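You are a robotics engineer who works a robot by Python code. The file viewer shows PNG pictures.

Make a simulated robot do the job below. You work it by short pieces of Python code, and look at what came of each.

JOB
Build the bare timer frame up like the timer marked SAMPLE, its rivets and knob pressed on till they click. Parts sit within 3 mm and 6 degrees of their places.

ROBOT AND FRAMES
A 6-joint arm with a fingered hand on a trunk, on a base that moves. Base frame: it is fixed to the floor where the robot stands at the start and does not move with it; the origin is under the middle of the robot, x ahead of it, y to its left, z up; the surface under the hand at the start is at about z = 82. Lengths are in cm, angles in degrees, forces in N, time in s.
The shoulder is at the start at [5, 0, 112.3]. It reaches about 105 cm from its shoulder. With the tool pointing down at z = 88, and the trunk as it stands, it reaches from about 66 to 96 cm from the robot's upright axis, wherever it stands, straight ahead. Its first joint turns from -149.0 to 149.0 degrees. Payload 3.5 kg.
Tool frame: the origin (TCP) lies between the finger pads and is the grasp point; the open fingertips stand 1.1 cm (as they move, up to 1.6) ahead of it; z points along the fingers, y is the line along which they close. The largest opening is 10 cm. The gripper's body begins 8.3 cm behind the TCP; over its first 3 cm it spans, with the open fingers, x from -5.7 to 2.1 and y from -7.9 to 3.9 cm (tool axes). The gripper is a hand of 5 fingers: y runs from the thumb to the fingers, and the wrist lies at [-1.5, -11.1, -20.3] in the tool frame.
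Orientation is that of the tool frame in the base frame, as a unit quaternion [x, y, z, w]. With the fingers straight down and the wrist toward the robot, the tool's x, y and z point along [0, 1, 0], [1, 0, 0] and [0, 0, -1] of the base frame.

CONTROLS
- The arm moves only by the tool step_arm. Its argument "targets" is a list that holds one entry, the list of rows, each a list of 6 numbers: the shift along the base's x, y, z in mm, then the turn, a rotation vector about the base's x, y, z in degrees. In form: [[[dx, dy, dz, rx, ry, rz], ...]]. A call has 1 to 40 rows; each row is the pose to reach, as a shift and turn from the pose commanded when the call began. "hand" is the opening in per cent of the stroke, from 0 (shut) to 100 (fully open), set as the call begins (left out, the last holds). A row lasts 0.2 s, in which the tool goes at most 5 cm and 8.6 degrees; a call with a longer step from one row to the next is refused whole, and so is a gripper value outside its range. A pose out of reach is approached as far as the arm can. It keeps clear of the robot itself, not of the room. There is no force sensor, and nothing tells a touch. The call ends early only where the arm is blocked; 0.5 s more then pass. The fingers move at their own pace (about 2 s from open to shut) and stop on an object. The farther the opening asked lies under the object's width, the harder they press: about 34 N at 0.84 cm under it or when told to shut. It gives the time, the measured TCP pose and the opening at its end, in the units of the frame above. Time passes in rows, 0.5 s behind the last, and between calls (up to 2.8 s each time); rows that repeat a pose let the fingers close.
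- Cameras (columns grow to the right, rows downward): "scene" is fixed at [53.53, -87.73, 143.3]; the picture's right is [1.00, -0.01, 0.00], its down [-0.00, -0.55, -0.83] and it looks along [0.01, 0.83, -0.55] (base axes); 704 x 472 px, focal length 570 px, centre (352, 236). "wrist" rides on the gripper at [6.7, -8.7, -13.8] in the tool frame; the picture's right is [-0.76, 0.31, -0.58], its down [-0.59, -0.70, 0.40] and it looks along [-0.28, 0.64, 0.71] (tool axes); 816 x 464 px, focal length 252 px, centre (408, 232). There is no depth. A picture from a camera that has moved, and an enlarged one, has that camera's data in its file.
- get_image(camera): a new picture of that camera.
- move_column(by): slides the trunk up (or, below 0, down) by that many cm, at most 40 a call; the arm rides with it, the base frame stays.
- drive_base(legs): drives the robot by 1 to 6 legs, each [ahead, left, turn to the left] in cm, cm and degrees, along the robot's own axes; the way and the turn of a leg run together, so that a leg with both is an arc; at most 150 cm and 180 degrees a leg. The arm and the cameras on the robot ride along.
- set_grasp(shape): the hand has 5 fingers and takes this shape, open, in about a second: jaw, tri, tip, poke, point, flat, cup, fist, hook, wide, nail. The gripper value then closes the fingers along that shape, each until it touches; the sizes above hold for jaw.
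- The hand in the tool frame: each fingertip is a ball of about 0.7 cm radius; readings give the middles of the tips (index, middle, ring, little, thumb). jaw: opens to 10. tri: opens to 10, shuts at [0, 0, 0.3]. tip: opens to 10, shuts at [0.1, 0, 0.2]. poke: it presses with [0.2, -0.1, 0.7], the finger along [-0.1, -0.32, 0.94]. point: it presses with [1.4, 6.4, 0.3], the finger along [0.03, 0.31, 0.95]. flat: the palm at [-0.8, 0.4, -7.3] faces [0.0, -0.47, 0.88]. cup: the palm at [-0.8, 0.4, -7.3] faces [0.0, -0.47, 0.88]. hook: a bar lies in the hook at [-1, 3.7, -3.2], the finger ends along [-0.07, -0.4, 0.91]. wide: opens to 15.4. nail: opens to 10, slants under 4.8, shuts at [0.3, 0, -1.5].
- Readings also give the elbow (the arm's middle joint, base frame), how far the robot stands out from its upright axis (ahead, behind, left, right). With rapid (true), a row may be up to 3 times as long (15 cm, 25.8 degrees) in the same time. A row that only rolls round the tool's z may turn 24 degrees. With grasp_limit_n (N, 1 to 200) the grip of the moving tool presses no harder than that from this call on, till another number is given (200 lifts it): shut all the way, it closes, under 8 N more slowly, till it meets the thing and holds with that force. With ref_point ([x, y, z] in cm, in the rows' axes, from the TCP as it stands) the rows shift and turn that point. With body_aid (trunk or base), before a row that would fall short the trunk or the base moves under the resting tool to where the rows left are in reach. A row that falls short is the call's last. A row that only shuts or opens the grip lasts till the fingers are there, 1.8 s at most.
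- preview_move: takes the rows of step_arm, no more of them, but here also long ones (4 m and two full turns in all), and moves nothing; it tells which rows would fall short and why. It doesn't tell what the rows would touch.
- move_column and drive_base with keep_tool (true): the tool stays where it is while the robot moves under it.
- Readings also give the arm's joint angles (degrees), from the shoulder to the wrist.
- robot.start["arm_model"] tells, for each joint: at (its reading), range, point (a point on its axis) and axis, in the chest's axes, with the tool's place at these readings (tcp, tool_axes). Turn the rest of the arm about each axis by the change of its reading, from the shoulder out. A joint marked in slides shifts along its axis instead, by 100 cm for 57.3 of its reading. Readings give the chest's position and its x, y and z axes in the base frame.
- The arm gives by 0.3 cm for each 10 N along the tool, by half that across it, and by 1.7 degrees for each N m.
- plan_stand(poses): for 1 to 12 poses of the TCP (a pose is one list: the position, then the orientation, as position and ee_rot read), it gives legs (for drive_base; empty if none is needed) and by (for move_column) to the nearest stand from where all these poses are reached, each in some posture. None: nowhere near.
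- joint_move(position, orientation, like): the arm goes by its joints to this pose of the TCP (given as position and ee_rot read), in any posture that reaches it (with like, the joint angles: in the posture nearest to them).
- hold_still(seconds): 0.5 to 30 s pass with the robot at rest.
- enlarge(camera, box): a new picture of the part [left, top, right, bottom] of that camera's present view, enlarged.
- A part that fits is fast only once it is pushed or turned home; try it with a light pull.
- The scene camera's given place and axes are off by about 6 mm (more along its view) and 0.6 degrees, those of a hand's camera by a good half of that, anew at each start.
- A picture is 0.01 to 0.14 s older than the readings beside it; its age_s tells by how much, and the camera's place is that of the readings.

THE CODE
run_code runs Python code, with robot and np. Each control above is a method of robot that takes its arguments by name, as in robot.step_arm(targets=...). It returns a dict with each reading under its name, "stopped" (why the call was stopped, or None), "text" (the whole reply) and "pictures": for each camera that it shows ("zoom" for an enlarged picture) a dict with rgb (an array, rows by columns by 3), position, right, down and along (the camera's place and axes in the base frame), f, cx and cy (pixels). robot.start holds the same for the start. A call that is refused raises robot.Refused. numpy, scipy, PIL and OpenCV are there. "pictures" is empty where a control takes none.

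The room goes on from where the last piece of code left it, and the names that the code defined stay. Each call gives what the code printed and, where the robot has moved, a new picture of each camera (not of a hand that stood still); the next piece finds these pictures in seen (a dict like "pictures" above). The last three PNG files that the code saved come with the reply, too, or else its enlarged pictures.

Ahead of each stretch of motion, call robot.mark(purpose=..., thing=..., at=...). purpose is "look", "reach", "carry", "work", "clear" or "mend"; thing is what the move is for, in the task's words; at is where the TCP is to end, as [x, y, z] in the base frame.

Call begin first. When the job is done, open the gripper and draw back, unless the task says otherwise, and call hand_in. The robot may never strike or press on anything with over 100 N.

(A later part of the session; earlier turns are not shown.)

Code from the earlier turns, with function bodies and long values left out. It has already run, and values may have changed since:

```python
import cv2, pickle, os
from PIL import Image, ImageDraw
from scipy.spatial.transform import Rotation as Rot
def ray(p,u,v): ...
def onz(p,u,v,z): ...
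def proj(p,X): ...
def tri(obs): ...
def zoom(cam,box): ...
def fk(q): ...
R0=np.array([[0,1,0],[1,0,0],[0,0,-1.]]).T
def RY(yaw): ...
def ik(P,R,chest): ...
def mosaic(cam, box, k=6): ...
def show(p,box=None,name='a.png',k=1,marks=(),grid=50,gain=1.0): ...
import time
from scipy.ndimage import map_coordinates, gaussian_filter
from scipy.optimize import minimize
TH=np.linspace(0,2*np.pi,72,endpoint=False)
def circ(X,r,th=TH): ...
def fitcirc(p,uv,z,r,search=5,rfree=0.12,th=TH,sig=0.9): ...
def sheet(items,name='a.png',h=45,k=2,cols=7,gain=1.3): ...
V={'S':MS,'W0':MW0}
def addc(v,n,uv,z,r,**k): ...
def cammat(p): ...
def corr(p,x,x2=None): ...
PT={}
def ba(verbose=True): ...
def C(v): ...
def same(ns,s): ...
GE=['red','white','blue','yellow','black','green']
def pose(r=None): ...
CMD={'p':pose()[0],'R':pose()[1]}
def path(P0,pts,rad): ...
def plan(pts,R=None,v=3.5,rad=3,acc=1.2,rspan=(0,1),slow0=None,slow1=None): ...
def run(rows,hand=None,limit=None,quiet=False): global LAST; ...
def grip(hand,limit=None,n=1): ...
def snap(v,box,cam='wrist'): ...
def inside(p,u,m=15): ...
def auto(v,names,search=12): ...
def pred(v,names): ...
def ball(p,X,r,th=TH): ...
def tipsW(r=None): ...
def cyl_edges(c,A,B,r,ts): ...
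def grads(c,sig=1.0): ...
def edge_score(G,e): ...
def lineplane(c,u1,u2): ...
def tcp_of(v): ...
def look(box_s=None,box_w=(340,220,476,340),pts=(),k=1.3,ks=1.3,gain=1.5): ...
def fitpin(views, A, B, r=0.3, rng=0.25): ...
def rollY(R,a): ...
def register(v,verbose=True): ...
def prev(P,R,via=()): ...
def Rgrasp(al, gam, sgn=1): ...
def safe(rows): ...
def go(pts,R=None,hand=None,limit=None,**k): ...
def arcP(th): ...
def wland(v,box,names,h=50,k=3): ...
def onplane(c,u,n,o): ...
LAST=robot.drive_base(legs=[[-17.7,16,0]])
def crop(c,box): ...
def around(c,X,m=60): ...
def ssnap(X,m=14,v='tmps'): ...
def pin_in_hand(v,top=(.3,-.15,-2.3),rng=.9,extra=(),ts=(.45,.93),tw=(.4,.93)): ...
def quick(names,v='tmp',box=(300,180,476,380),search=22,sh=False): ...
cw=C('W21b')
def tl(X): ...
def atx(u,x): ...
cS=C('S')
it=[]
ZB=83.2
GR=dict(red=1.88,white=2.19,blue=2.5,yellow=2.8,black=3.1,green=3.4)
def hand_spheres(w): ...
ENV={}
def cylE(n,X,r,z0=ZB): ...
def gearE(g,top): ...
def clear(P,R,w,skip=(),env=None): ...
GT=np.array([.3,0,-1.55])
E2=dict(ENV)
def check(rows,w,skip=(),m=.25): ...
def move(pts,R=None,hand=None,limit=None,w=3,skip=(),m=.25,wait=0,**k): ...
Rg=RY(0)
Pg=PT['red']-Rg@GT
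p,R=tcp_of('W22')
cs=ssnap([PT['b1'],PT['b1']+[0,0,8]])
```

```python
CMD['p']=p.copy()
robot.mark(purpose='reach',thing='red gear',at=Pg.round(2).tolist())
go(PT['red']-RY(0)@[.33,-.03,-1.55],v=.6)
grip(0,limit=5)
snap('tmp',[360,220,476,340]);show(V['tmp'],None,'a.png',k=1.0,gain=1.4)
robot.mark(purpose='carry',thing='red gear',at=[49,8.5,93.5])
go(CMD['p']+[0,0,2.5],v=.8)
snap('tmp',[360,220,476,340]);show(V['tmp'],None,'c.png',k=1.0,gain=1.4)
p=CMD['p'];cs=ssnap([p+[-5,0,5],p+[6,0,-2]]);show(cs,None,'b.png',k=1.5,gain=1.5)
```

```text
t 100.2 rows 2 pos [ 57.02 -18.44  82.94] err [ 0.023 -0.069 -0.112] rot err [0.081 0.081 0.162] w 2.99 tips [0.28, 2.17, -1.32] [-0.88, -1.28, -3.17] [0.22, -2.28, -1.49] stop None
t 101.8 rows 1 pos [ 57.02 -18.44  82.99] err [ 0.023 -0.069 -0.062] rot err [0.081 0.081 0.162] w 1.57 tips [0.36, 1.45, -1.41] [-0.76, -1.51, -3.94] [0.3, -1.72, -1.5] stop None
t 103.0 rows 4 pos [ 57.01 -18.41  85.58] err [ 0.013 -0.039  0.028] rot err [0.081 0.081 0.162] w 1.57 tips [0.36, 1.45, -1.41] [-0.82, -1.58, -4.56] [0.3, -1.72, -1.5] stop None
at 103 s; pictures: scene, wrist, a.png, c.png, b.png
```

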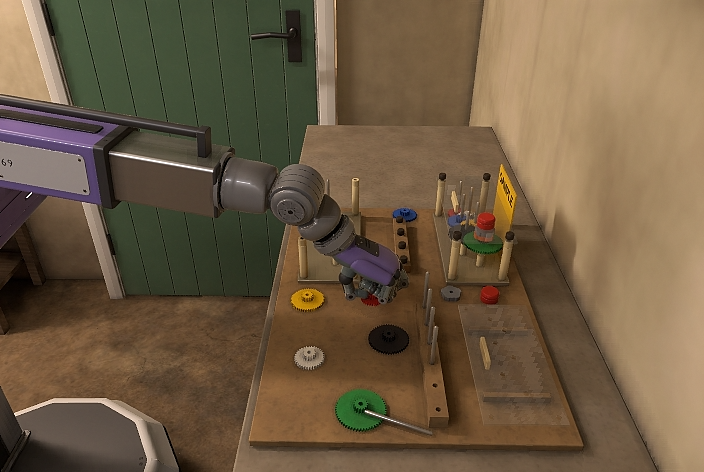

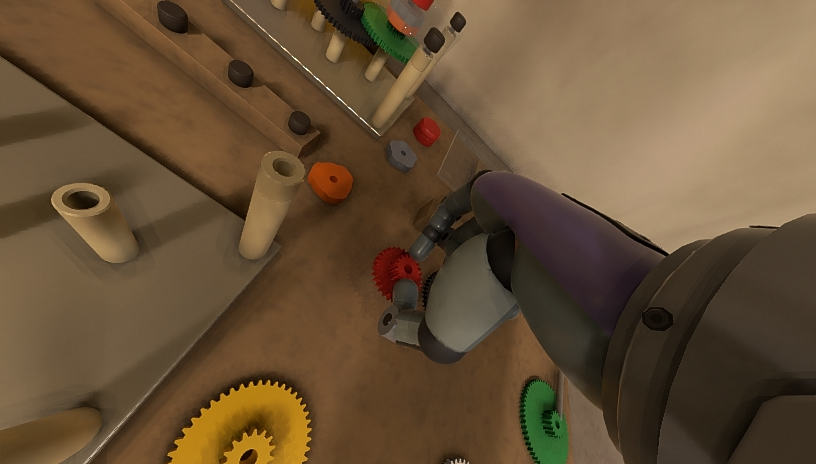

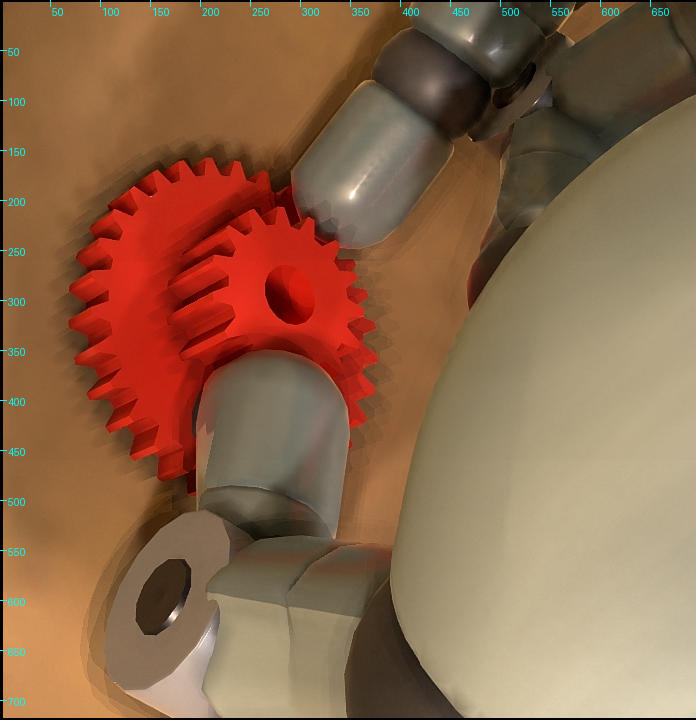

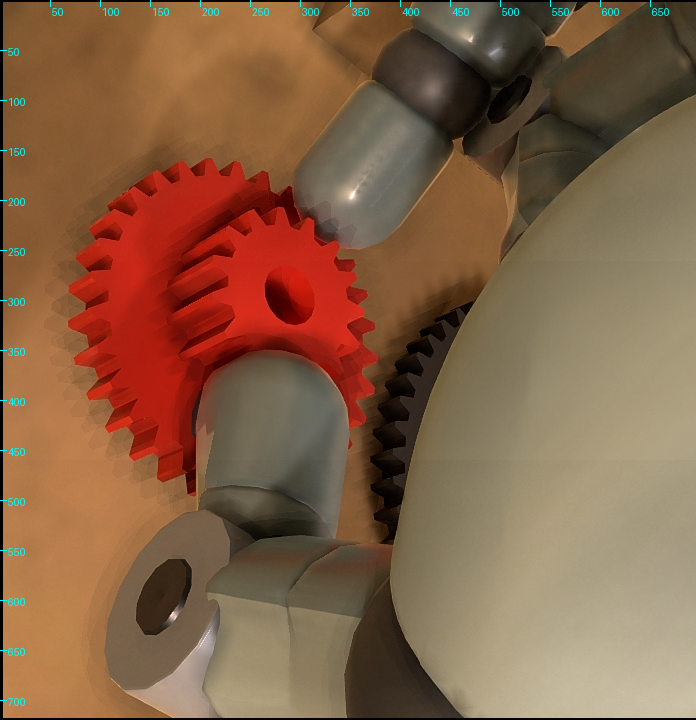

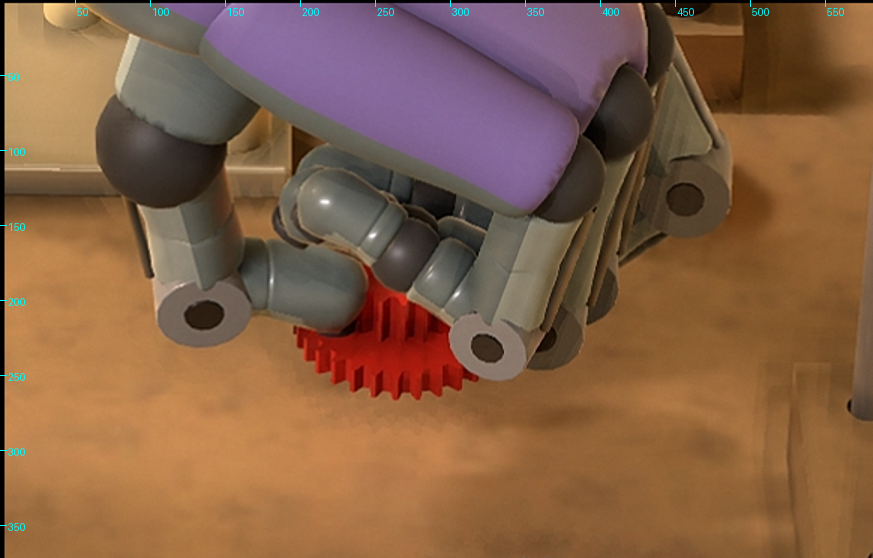

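```python
def toolcam(v):
    # the wrist camera of view v in a hand-fixed frame whose z points up (x = tool y, y = tool x)
    c=dict(C(v));p,R=tcp_of(v);M=R0@R.T
    c['position']=M@(c['position']-p)
    for k in('right','down','along'): c[k]=M@c[k]
    return c
def hole_in_hand(v,zt=-1.55,guess=(.33,-.1),rw=None,dzw=.9,r=.32,name='a.png'):
    c=toolcam(v);u=proj(c,R0@[*guess,zt]);u,rr=fitcirc(c,u,-zt,r,search=22,rfree=.03);X=onz(c,*u,-zt)
    mk=[proj(c,circ(X,r))]
    if rw: mk+=[proj(c,circ(X-[0,0,dzw],rw,np.linspace(0,6.28,150))),proj(c,circ(X,1.0))]
    m=(rw or 1.5)*100+40
    show(c,[u[0]-m-40,u[1]-m,u[0]+m-60,u[1]+m+20],name,k=1.4 if m<260 else 1.1,gain=1.4,marks=mk)
    h=R0.T@X;print('hole in tool',h,'r',round(rr,3));return h
HG=hole_in_hand('tmp',rw=GR['red'])
def hover_pose(top,h,R,gap,thick=1.4): return np.array(top)+[0,0,gap+thick]-R@h
Rg=RY(-10);top1=np.r_[PT['b1'][:2]+[.12,.12],93.07];Ph=hover_pose(top1,HG,Rg,2.8)
robot.mark(purpose='carry',thing='red gear',at=hover_pose(top1,HG,Rg,-6.7).round(2).tolist())
del ENV['red'],ENV['redw']
move([CMD['p']+[0,0,12],Ph+[0,-2,1.5],Ph],Rg,rad=[6,1.5],w=1.7,acc=.9)
quick(['pFL','pFR','b1','blue'],'W23',box=(300,160,476,380),sh=True)
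cw=C('W23');cs=ssnap([top1],m=20)
sheet([('w',cw,proj(cw,top1),[proj(cw,top1)]),('s',cs,proj(cs,top1),[proj(cs,top1)])],'b.png',h=50,k=4)
HG=hole_in_hand('W23',rw=GR['red'])
```

```text
hole in tool [ 0.515 -0.273 -1.55 ] r 0.322
clearance (2.52, 'r0', 'index', [57.0, -18.4, 88.8])
t 106.5 rows 15 pos [49.19  8.49 95.68] err [-0.121  0.125 -0.04 ] rot err [0.176 0.147 0.183] w 1.56 tips [0.36, 1.45, -1.41] [-0.82, -1.58, -4.56] [0.3, -1.72, -1.5] stop None
W23 VN [-0.031 -0.035  0.076  0.067 -0.034  0.147] res {'pFL': 1.6, 'pFR': 1.3, 'b1': 2.6, 'blue': 1.2} tcp [49.231  8.52  95.817] tcp-cmd [-0.081  0.155  0.097] rot [0.157 0.222 0.124]
hole in tool [ 0.526 -0.255 -1.55 ] r 0.317
at 107 s; pictures: scene, wrist, c.png, b.png, a.png
```

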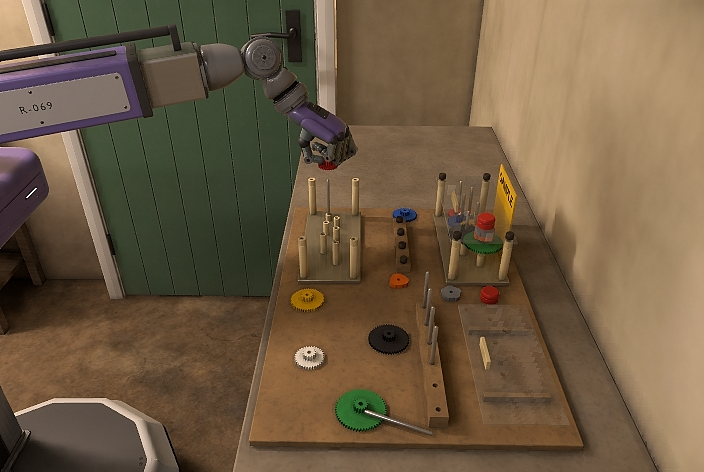

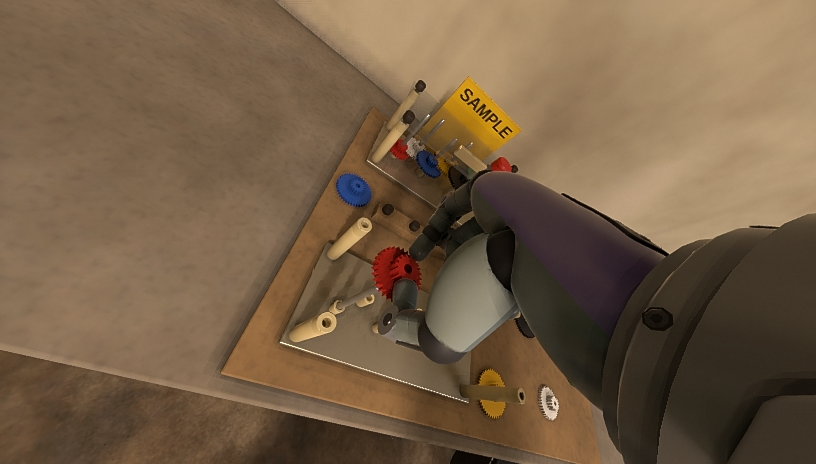

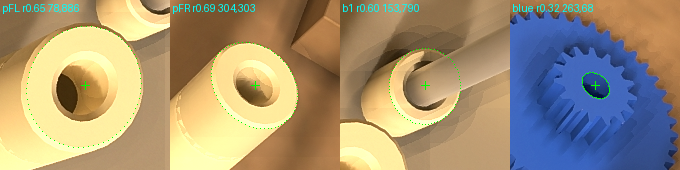

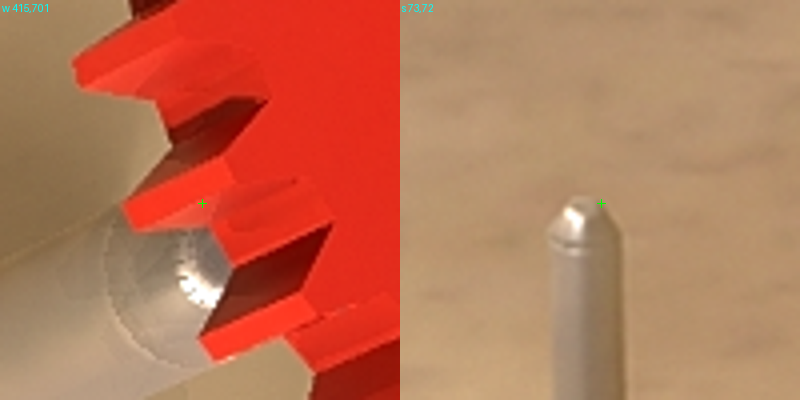

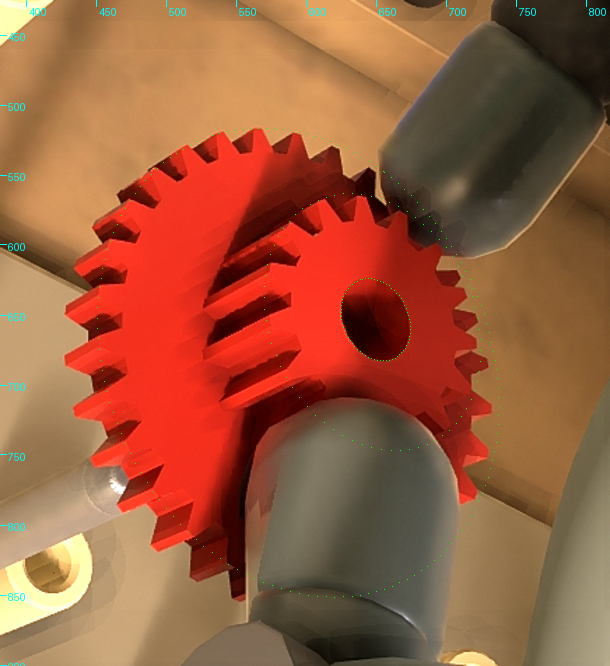

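```python
from scipy.optimize import differential_evolution
NT=dict(red=28,white=33,blue=38,yellow=43,black=48,green=53)
def teeth(N,rt,ph=0,tw=.04,bw=.125,dep=.27):
    a=ph+np.arange(N)*2*np.pi/N;rr=rt-dep
    q=np.array([(rr,-bw/rr),(rt,-tw/rt),(rt,tw/rt),(rr,bw/rr)])
    P=np.stack([q[:,0]*np.cos(a[:,None]+q[:,1]),q[:,0]*np.sin(a[:,None]+q[:,1])],-1).reshape(-1,2)
    Q=np.roll(P,-1,0);ts=np.array([.25,.75])
    M=(P[:,None]+(Q-P)[:,None]*ts[None,:,None]).reshape(-1,2);D=np.repeat((Q-P)/np.linalg.norm(Q-P,axis=1)[:,None],2,0)
    return M,D
def gear_pts(g,x,rs=1):
    Rm=Rot.from_rotvec(np.radians([x[3],x[4],0])).as_matrix();out=[]
    for N,rt,z,ph in[(NT[g],(NT[g]+2)*.0625*rs,-.9,x[5]),(NT[g],(NT[g]+2)*.0625*rs,-1.4,x[5]),(14,1.0,0,x[6])]:
        M,D=teeth(N,rt,ph*2*np.pi/N);out.append((np.c_[M,np.full(len(M),z)],np.c_[D,0*D[:,0]]))
    out.append((circ([0,0,0],.32),np.c_[-np.sin(TH),np.cos(TH),0*TH]))
    return [(P@Rm.T+x[:3],D@Rm.T,P) for P,D in out]
def esc(c,G,P,D):
    e=proj(c,P);tn=proj(c,P+.01*D)-e;tn/=np.linalg.norm(tn,axis=1)[:,None]
    i=np.clip(e[:,1]-.5,0,G[0].shape[0]-1.001);j=np.clip(e[:,0]-.5,0,G[0].shape[1]-1.001);i0=i.astype(int);j0=j.astype(int);a=(i-i0)[:,None];b=(j-j0)[:,None]
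    GG=G[2];v=(GG[i0,j0]*(1-a)+GG[i0+1,j0]*a)*(1-b)+(GG[i0,j0+1]*(1-a)+GG[i0+1,j0+1]*a)*b
    n=((v[:,:3]*tn[:,1:2]-v[:,3:]*tn[:,0:1])**2).sum(1);t=((v[:,:3]*tn[:,0:1]+v[:,3:]*tn[:,1:2])**2).sum(1)
    return (np.maximum(n-t,0)+1e-6)**.25
def G3(c,s): g=grads(c,s);return g[0],g[1],np.concatenate(g,2)
def fit_gear(g,cams,X0,rng=(.35,.35,.35,5,5),rs=1,name='a.png',fit_rs=False):
    cams=[around(c,circ(np.array(X0)-[0,0,.7],GR[g]+.9),50) for c in cams];X0=np.array(X0,float)
    def sc(x,Gs):
        y=np.r_[X0+x[:3],x[3:7]];parts=gear_pts(g,y,x[7] if fit_rs else rs);s=0
        for c,G in zip(cams,Gs):
            for k,(P,D,L) in enumerate(parts):
                v=esc(c,G,P,D)
                if k==1: v=v*((L[:,:2]@(c['position']-y[:3])[:2])>0)
                s+=v.sum()*(2 if k==3 else 1)
        return -s
    bd=[(-r_-1e-6,r_+1e-6) for r_ in rng]+[(-.2,1.2)]*2+([(.97,1.03)] if fit_rs else [])
    Gs=[G3(c,2.2 if c['cam']=='wrist' else 1.2) for c in cams]
    s=differential_evolution(sc,bd,args=(Gs,),seed=2,tol=2e-3,popsize=14,maxiter=140,polish=False,recombination=.9)
    Gs=[G3(c,1.1 if c['cam']=='wrist' else .8) for c in cams]
    st=np.array([.02,.02,.02,.4,.4,.04,.04,.003])[:len(s.x)]*np.r_[[r_>0 for r_ in rng],np.ones(len(s.x)-5)]+1e-9
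    s=minimize(sc,s.x,args=(Gs,),method='Nelder-Mead',options=dict(initial_simplex=np.vstack([s.x,s.x+np.diag(st)]),maxfev=900,xatol=2e-3,fatol=.05))
    y=np.r_[X0+s.x[:3],s.x[3:7]];parts=gear_pts(g,y,s.x[7] if fit_rs else rs)
    ims=[show(c,None,None,k=min(2.2,620/c['rgb'].shape[0]),gain=1.5,grid=0,marks=[proj(c,P) for P,D,L in parts]) for c in cams]
    I=Image.new('RGB',(sum(i.width for i in ims),max(i.height for i in ims)));x_=0
    for i in ims: I.paste(i,(x_,0));x_+=i.width
    I.save(name);print(g,'top',y[:3],'tilt',y[3:5],'phase',y[5:]%1,'rs',s.x[7:]);return y
t0=time.time()
y=fit_gear('red',[C('W22'),C('S')],PT['red'],rng=(.1,.1,.1,0,0),fit_rs=True,name='c.png');print(time.time()-t0)
p,R=tcp_of('W23');X0=p+R@[.42,-.12,-1.35];cs=ssnap([X0],m=25)
y=fit_gear('red',[C('W23'),cs],X0);print(R.T@(y[:3]-p))
```

```text
red top [ 56.968 -18.037  84.607] tilt [0. 0.] phase [0.522 0.299] rs [1.028]
11.326938152313232
red top [49.103  9.054 97.325] tilt [1.976 0.132] phase [0.214 0.927] rs []
[ 0.507 -0.223 -1.506]
at 107 s; pictures: c.png, a.png
```

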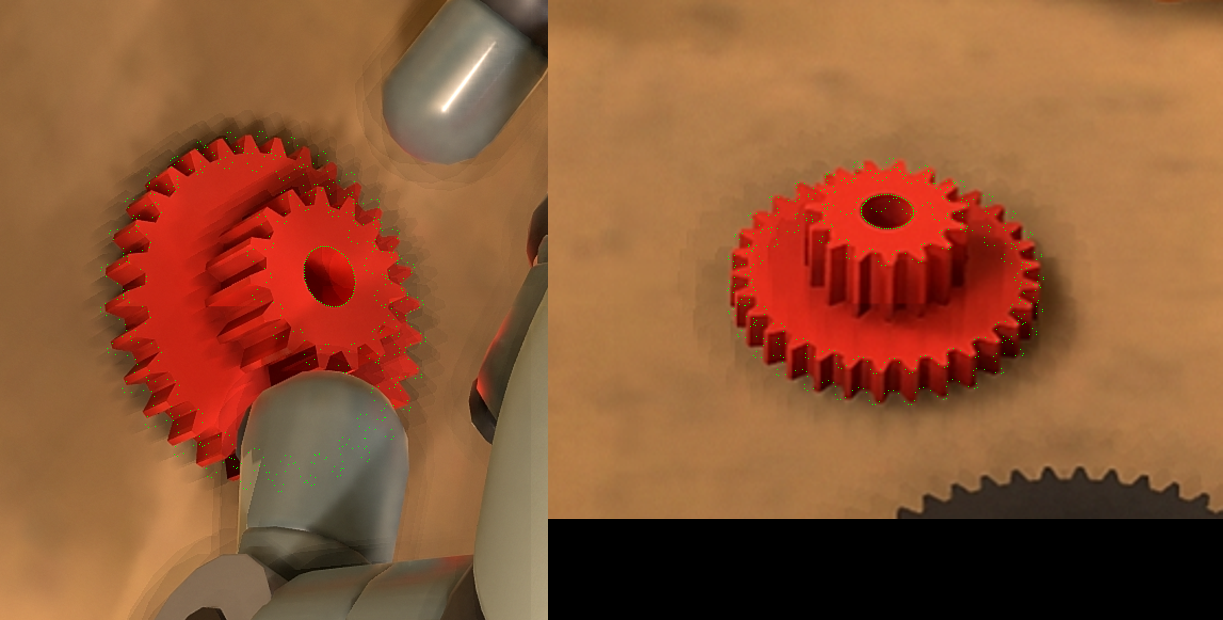

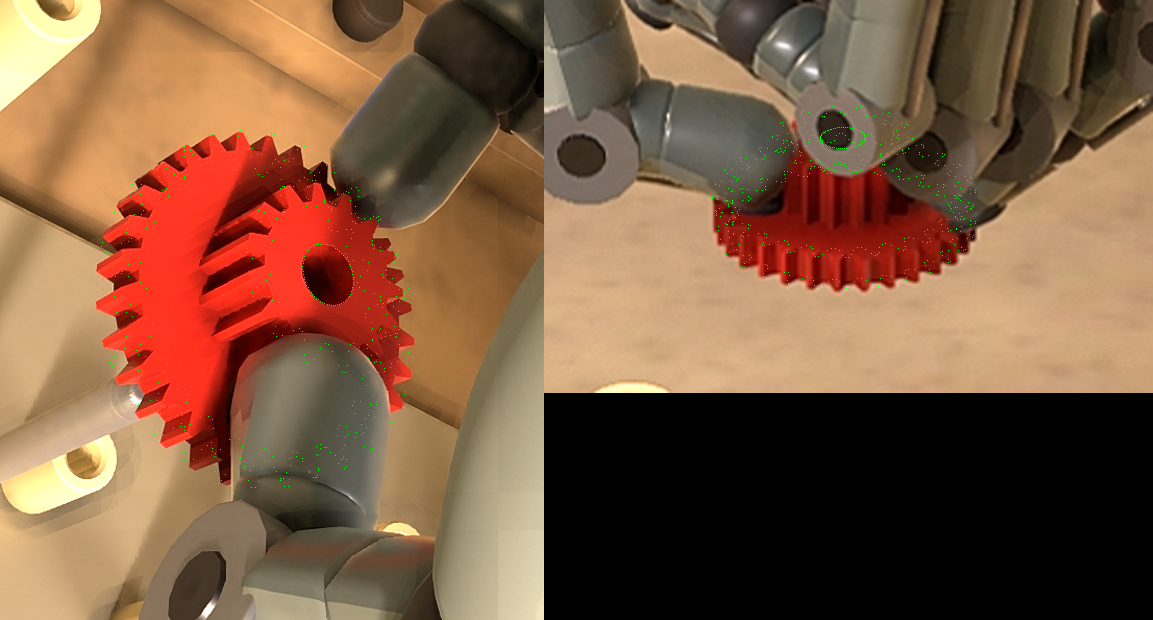

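```python
def rect(c,X,half,ppc=50):
    g=np.arange(-half,half,1/ppc)+.5/ppc;xx,yy=np.meshgrid(g,-g);P=np.stack([X[0]+xx,X[1]+yy,0*xx+X[2]],-1)
    u=proj(c,P.reshape(-1,3)).reshape(*xx.shape,2).astype(np.float32)-.5
    return cv2.remap(c['rgb'],u[...,0],u[...,1],cv2.INTER_CUBIC)
def ringspec(c,X,r,Ns):
    th=np.linspace(0,2*np.pi,1440,endpoint=False);u=proj(c,circ(X,r,th))-.5
    v=np.stack([map_coordinates(c['rgb'][...,k].astype(float),[u[:,1],u[:,0]],order=1) for k in range(3)],1);v-=v.mean(0)
    return np.array([np.linalg.norm((v*np.exp(1j*N*th)[:,None]).mean(0)) for N in Ns])
Ns=np.arange(10,70)
for g,v in zip(GE,['W22','W1','W19','W0','W2','W1']):
    s=sum(ringspec(C(w),PT[g]-[0,0,.9],GR[g]-.1,Ns) for w in(v,'S'));s2=sum(ringspec(C(w),PT[g],.9,Ns) for w in(v,'S'))
    j=np.argsort(-s)[:3];k=np.argsort(-s2)[:2];print(g,Ns[j],s[j].round(1),Ns[k],s2[k].round(1))
I=np.hstack([rect(C('W22'),PT['red']-[0,0,.9],2.2,110),rect(C('W22'),PT['red'],2.2,110),rect(C('W1'),PT['white']-[0,0,.9],2.42,100)])
Image.fromarray(I).save('a.png')
```

```text
red [30 29 31] [24.7 15.1  8.5] [15 14] [24.2 13.2]
white [35 34 36] [123.9  23.4  18.2] [15 14] [52.6 20.7]
blue [40 39 38] [27.3 22.5 15.6] [15 14] [29.4 19.5]
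yellow [45 44 43] [55.3 27.8  7. ] [15 14] [27.5 19.2]
black [49 51 50] [17.4 11.5 10.5] [15 30] [19.8  6.7]
green [55 54 56] [34.2 15.7 10.2] [15 14] [28.5 11.3]
Traceback (most recent call last):
  File "code84", line 14, in <module>
    I=np.hstack([rect(C('W22'),PT['red']-[0,0,.9],2.2,110),rect(C('W22'),PT['red'],2.2,110),rect(C('W1'),PT['white']-[0,0,.9],2.42,100)])
ValueError: all the input array dimensions except for the concatenation axis must match exactly, but along dimension 0, the array at index 0 has size 485 and the array at index 2 has size 484
at 107 s; pictures: none, as the robot has not moved
```

```python
NT=dict(red=30,white=35,blue=40,yellow=45,black=50,green=55);GR={g:(n+2)*.06 for g,n in NT.items()}
def gear_pts(g,x,rs=1):
    Rm=Rot.from_rotvec(np.radians([x[3],x[4],0])).as_matrix();out=[]
    for N,rt,z,ph in[(NT[g],GR[g]*rs,-.9,x[5]),(NT[g],GR[g]*rs,-1.4,x[5]),(15,1.02,0,x[6])]:
        M,D=teeth(N,rt,ph*2*np.pi/N,tw=.035,bw=.115,dep=.24);out.append((np.c_[M,np.full(len(M),z)],np.c_[D,0*D[:,0]]))
    out.append((circ([0,0,0],.32),np.c_[-np.sin(TH),np.cos(TH),0*TH]))
    return [(P@Rm.T+x[:3],D@Rm.T,P) for P,D in out]
y=fit_gear('red',[C('W22'),C('S')],PT['red'],rng=(.1,.1,.1,0,0),fit_rs=True,name='c.png')
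y=fit_gear('red',[C('W23'),cs],X0);print(R.T@(y[:3]-p))
cs2=ssnap([top1],m=20)
tp,e=tri([(C('W23'),416+218/4,701+268/4),(cs2,73+184/4,72+203/4)]);print('pin top',tp,e)
```

```text
red top [ 56.965 -18.04   84.608] tilt [-0.  0.] phase [0.164 0.244] rs [0.989]
red top [49.272  8.884 97.01 ] tilt [1.905 0.701] phase [0.344 0.799] rs []
[ 0.368 -0.027 -1.192]
pin top [48.97   8.818 93.116] [0.027699974828885626, 0.02769997482887976]
at 107 s; pictures: c.png, a.png
```

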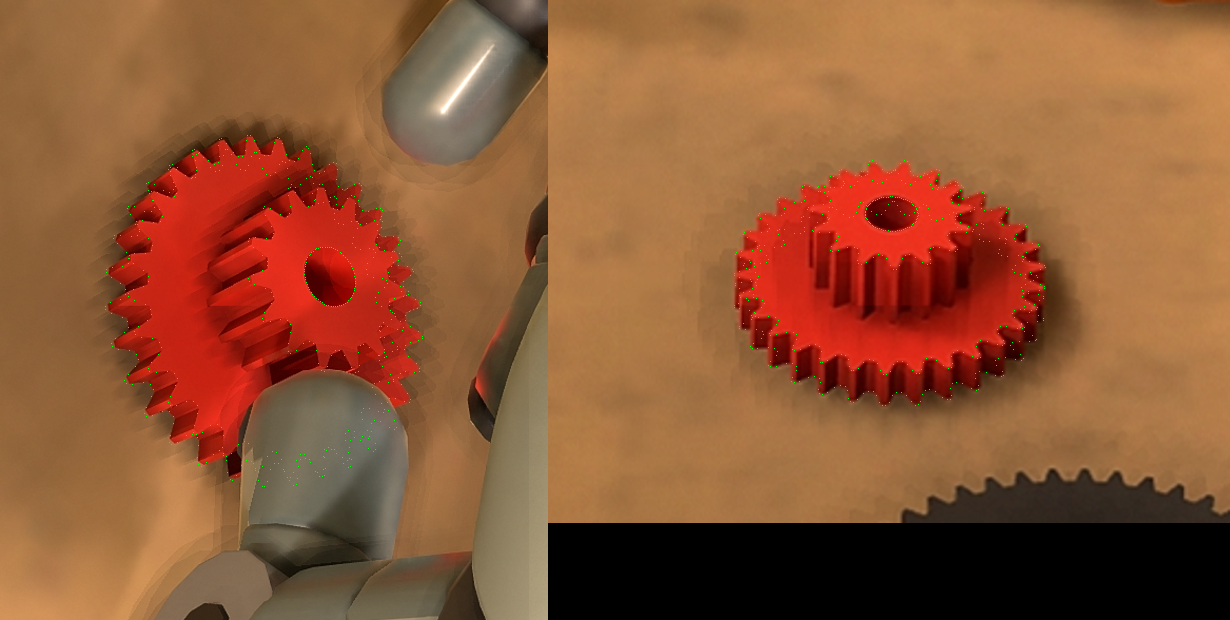

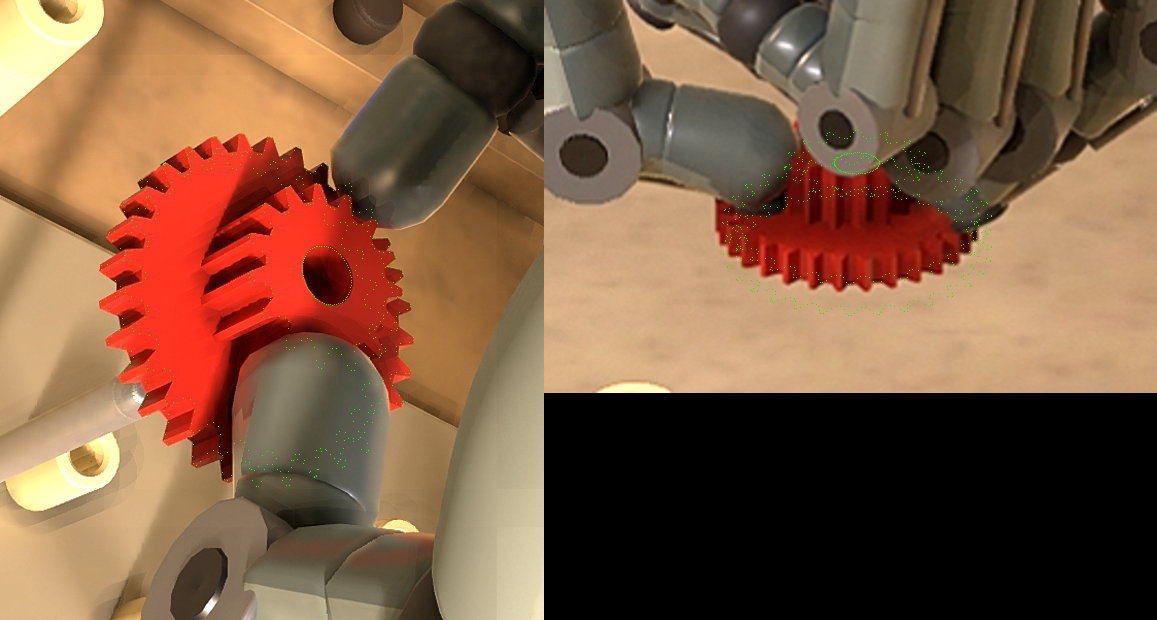

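```python
def fit_gear(g,cams,X0,rng=(.35,.35,.35,5,5),name='a.png',rs=None):
    rs=rs or 1-.02/GR[g]
    cams=[around(c,circ(np.array(X0)-[0,0,.7],GR[g]+.9),50) for c in cams];X0=np.array(X0,float)
    def sc(x,Gs,ws):
        y=np.r_[X0+x[:3],x[3:7]];parts=gear_pts(g,y,rs);s=0
        for c,G,w in zip(cams,Gs,ws):
            if not w: continue
            for k,(P,D,L) in enumerate(parts):
                v=esc(c,G,P,D)
                if k==1: v=v*((L[:,:2]@(c['position']-y[:3])[:2])>0)
                s+=w*v.sum()*(2 if k==3 else 1)
        return -s
    bd=[(-r_-1e-6,r_+1e-6) for r_ in rng]+[(-.2,1.2)]*2;w1=[1]+[0]*(len(cams)-1);w2=[1]+[2]*(len(cams)-1)
    Gs=[G3(c,2.2 if c['cam']=='wrist' else 1.2) for c in cams]
    x=differential_evolution(sc,bd,args=(Gs,w1),seed=2,tol=2e-3,popsize=14,maxiter=140,polish=False,recombination=.9).x
    d=X0+x[:3]-cams[0]['position'];d/=np.linalg.norm(d)
    if len(cams)>1: x=min((x+np.r_[t*d,0,0,0,0] for t in np.arange(-.7,.7,.02)),key=lambda q:sc(q,Gs,[0]+w2[1:]))
    Gs=[G3(c,1.1 if c['cam']=='wrist' else .8) for c in cams]
    st=np.array([.02,.02,.02,.4,.4,.04,.04])*np.r_[[r_>0 for r_ in rng],1,1]+1e-9
    for _ in range(2): x=minimize(sc,x,args=(Gs,w2),method='Nelder-Mead',options=dict(initial_simplex=np.vstack([x,x+np.diag(st)]),maxfev=700,xatol=2e-3,fatol=.05)).x
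    y=np.r_[X0+x[:3],x[3:7]];parts=gear_pts(g,y,rs)
    ims=[show(c,None,None,k=min(2.2,560/c['rgb'].shape[0]),gain=1.5,grid=0,marks=[proj(c,P) for P,D,L in parts]) for c in cams]
    I=Image.new('RGB',(sum(i.width for i in ims),max(i.height for i in ims)));x_=0
    for i in ims: I.paste(i,(x_,0));x_+=i.width
    I.save(name);print(g,'top',y[:3],'tilt',y[3:5],'phase',y[5:]%1);return y
y=fit_gear('red',[C('W23'),cs],X0);print(R.T@(y[:3]-p))
```

```text
red top [49.13   9.034 97.285] tilt [1.758 1.244] phase [0.339 0.834]
[ 0.492 -0.193 -1.466]
at 107 s; pictures: a.png
```

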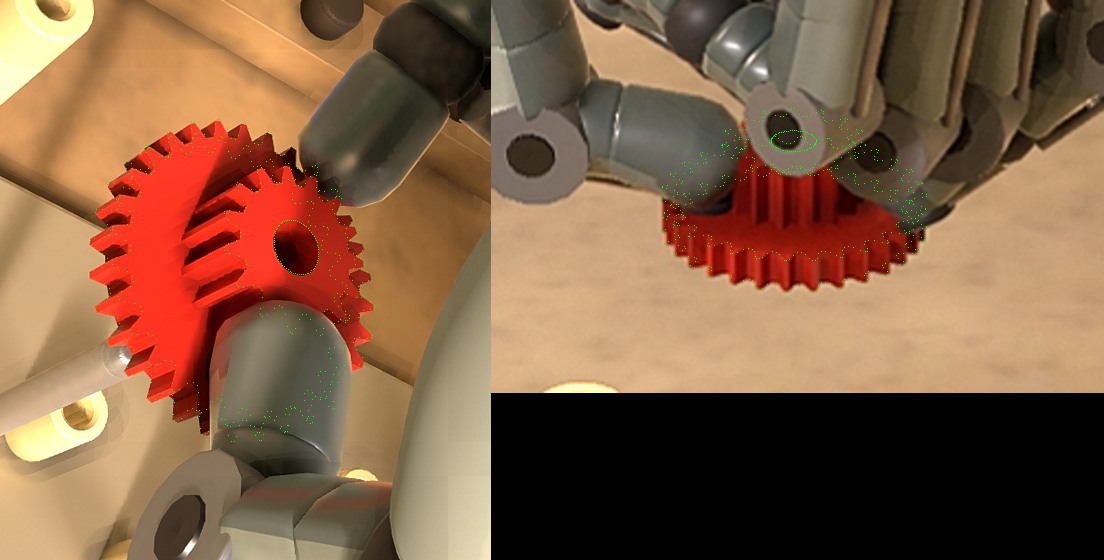

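```python
def aim_gear(v,y,target_xy,zbot,yaw=0,thick=1.4):
    p,R=tcp_of(v);h=R.T@(y[:3]-p)
    Rn=Rot.from_euler('z',yaw,degrees=True).as_matrix()@Rot.from_rotvec(-np.radians([y[3],y[4],0])).as_matrix()@R
    return np.r_[target_xy,zbot+thick]-Rn@h,Rn
CMD['p'],CMD['R']=tcp_of('W23')
P1,Rn=aim_gear('W23',y,tp[:2],tp[2]+.5)
robot.mark(purpose='carry',thing='red gear',at=(P1-[0,0,7.2]).round(2).tolist())
move([P1+[0,0,.5],P1-[0,0,2.5]],Rn,rad=.4,v=.9,slow1=(3,.5),rspan=(0,.35),w=1.7,skip=('pin1',))
snap('tmp',[340,220,476,340]);show(V['tmp'],None,'a.png',k=1.0,gain=1.4)
cs=ssnap([P1+[-4,0,3],PT['b1']+[5,0,-1]]);show(cs,None,'b.png',k=1.5,gain=1.5)
```

```text
clearance (1.0, 'pFL', 'thumb', [49.1, 8.3, 91.1])
t 108.7 rows 9 pos [49.16  8.15 90.99] err [ 0.058 -0.109 -0.077] rot err [ 0.036 -0.146 -0.024] w 1.56 tips [0.36, 1.45, -1.41] [-0.82, -1.58, -4.56] [0.3, -1.72, -1.5] stop None
at 109 s; pictures: scene, wrist, a.png, b.png
```

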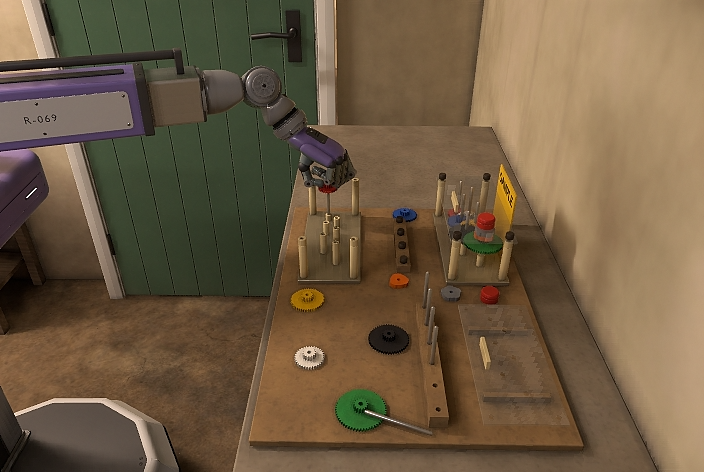

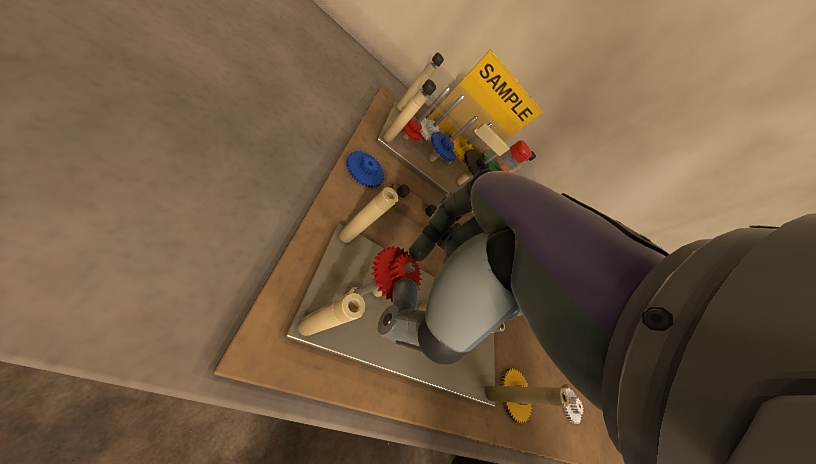

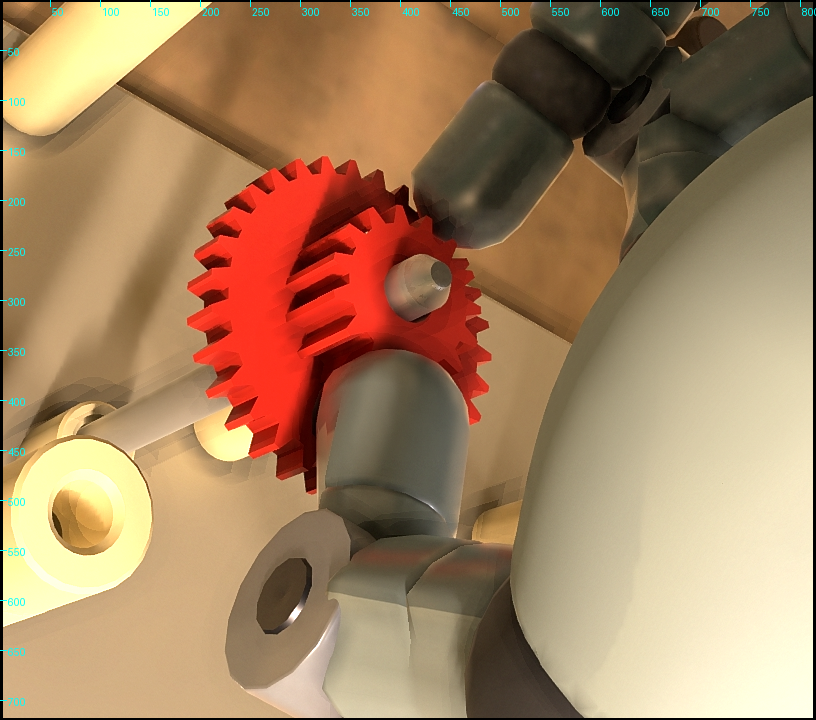

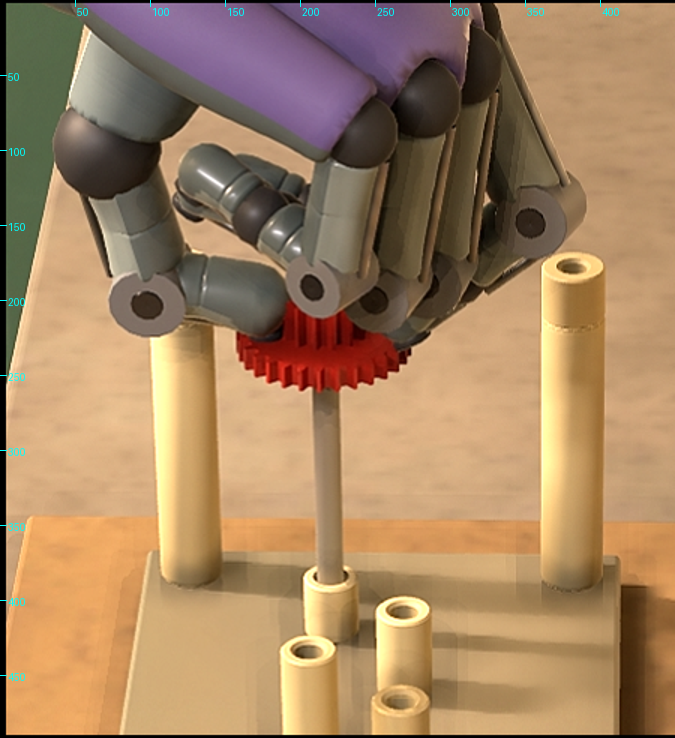

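```python
robot.mark(purpose='carry',thing='red gear',at=(CMD['p']+[0,0,-4.7]).round(2).tolist())
move(CMD['p']+[.06,-.01,-4.7],v=1.0,w=2.6,skip=('pin1',))
snap('tmp',[340,220,476,340]);show(V['tmp'],None,'a.png',k=.8,gain=1.4)
robot.mark(purpose='clear',thing='red gear',at=(CMD['p']+[0,0,8]).round(2).tolist())
move(CMD['p']+[0,0,8],hand=26,wait=1,v=2,w=2.6,skip=('pin1',))
cs=ssnap([PT['b1']+[-4,0,9],PT['b1']+[5,0,-2]]);show(cs,None,'b.png',k=2,gain=1.5,marks=[proj(cs,circ(PT['b1']+[0,0,1.4],1.0)),proj(cs,circ(PT['b1'],GR['red']))])
```

```text
clearance (0.77, 'pFL', 'thumb', [49.1, 8.3, 89.6])
t 110.4 rows 6 pos [49.17  8.08 86.31] err [ 0.008 -0.169 -0.057] rot err [ 0.123 -0.072 -0.024] w 1.56 tips [0.36, 1.45, -1.41] [-0.82, -1.58, -4.56] [0.3, -1.72, -1.5] stop None
clearance (0.77, 'pFL', 'thumb', [49.2, 8.2, 86.4])
t 112.9 rows 7 pos [49.25  8.15 94.24] err [ 0.088 -0.099 -0.127] rot err [-0.361 -0.028  0.058] w 2.69 tips [0.18, 2.12, -1.38] [-0.85, -1.29, -3.29] [0.34, -2.09, -1.54] stop None
at 113 s; pictures: scene, wrist, a.png, b.png
```

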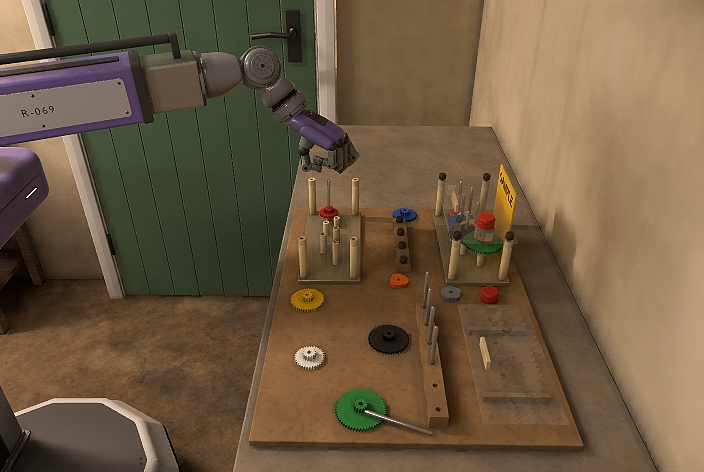

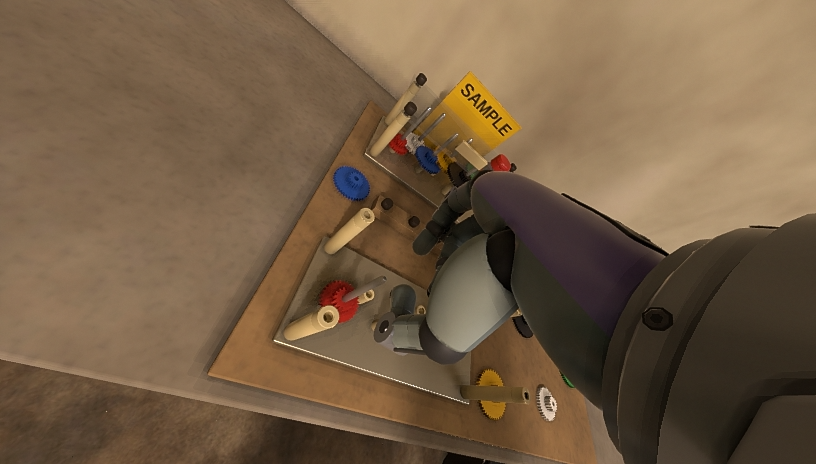

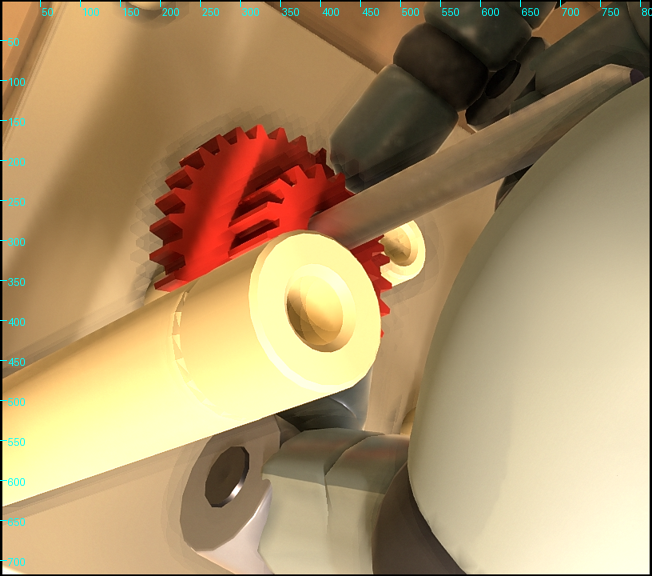

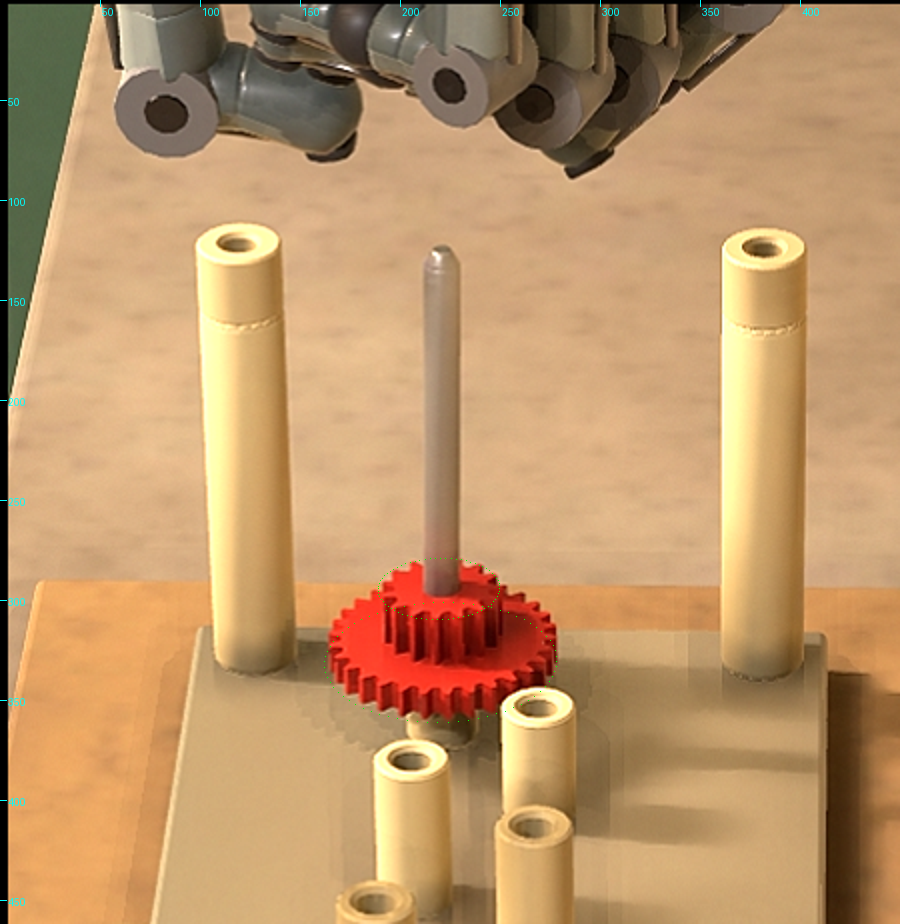

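```python
gearE('red',PT['b1']+[0,0,1.4])
OLDPT=dict(PT)
PTOP=np.array([.33,-.08,-2.3])
def reach_pin(n,v,marks,via=()):
    Pp=PT[n]-RY(0)@PTOP
    robot.mark(purpose='reach',thing='pin in the rack',at=Pp.round(2).tolist())
    move(list(via)+[np.r_[Pp[:2],96],Pp],RY(0),hand=12,rad=[3]*len(via)+[2.2],w=1.4,skip=(n,),slow1=(3,1),rspan=(0,.7))
    p,R=quick(marks,v,box=(40,40,476,464));CMD['p']=p.copy()
    print('pin top in tool',R.T@(PT[n]-p))
    c=C(v);u=proj(c,PT[n]);show(c,[u[0]-330,u[1]-200,u[0]+150,u[1]+260],'a.png',k=1.2,gain=1.5,marks=[u],grid=0)
reach_pin('r3','W24',['black','grey','orange','green'],via=[[50,5,96]])
```

```text
clearance (2.17, 'pin1', 'thumb', [49.2, 8.2, 94.4])
t 117.7 rows 19 pos [ 64.59 -32.05  89.89] err [ 0.045 -0.089 -0.101] rot err [ 0.    -0.     0.162] w 1.26 tips [0.4, 1.42, -1.51] [-0.92, -1.19, -3.26] [0.31, -1.44, -1.5] stop None
W24 VN [ 0.023 -0.007  0.015 -0.007  0.079  0.054] res {'black': 0.1, 'grey': 0.3} tcp [ 64.559 -32.051  89.919] tcp-cmd [ 0.014 -0.09  -0.073] rot [-0.069  0.021 -0.086]
pin top in tool [ 0.417 -0.095 -2.373]
at 118 s; pictures: scene, wrist, a.png
```

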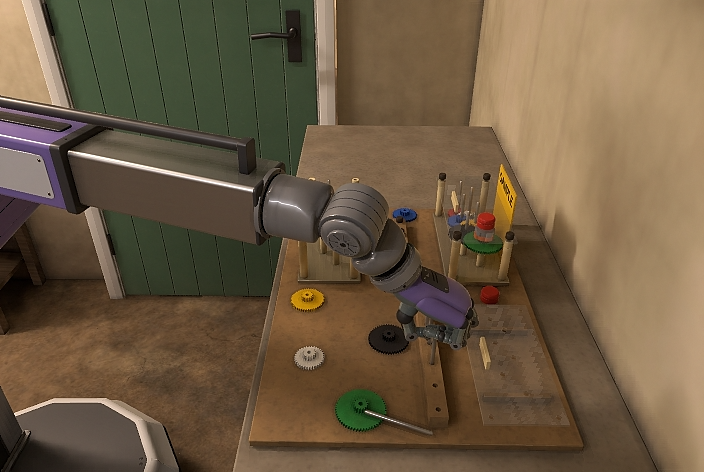

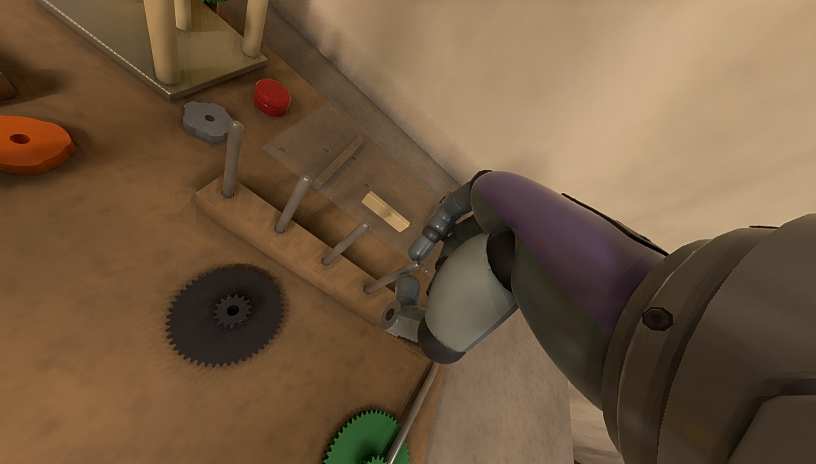

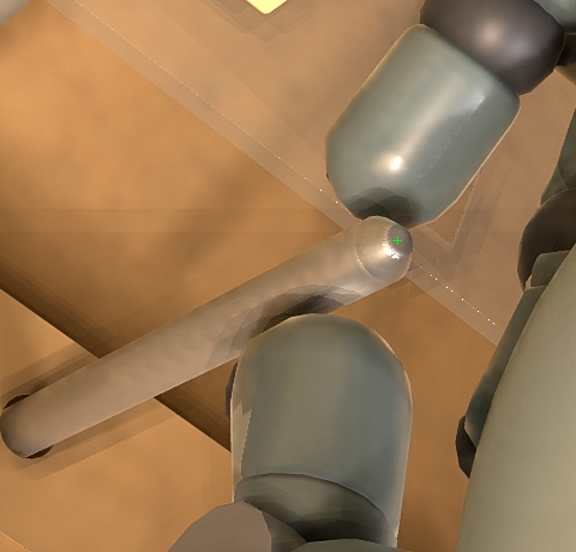

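```python
def shut_look(limit=5,box=(360,220,476,340),k=1.0):
    grip(0,limit=limit);snap('tmp',list(box));show(V['tmp'],None,'a.png',k=k,gain=1.5)
shut_look()
```

```text
t 118.9 rows 1 pos [ 64.58 -32.06  89.88] err [ 0.021 -0.009 -0.039] rot err [ 0.    -0.     0.162] w 0.07 tips [0.5, 0.58, -1.73] [-0.76, -1.39, -3.61] [0.31, -0.92, -1.61] stop None
at 119 s; pictures: scene, wrist, a.png
```

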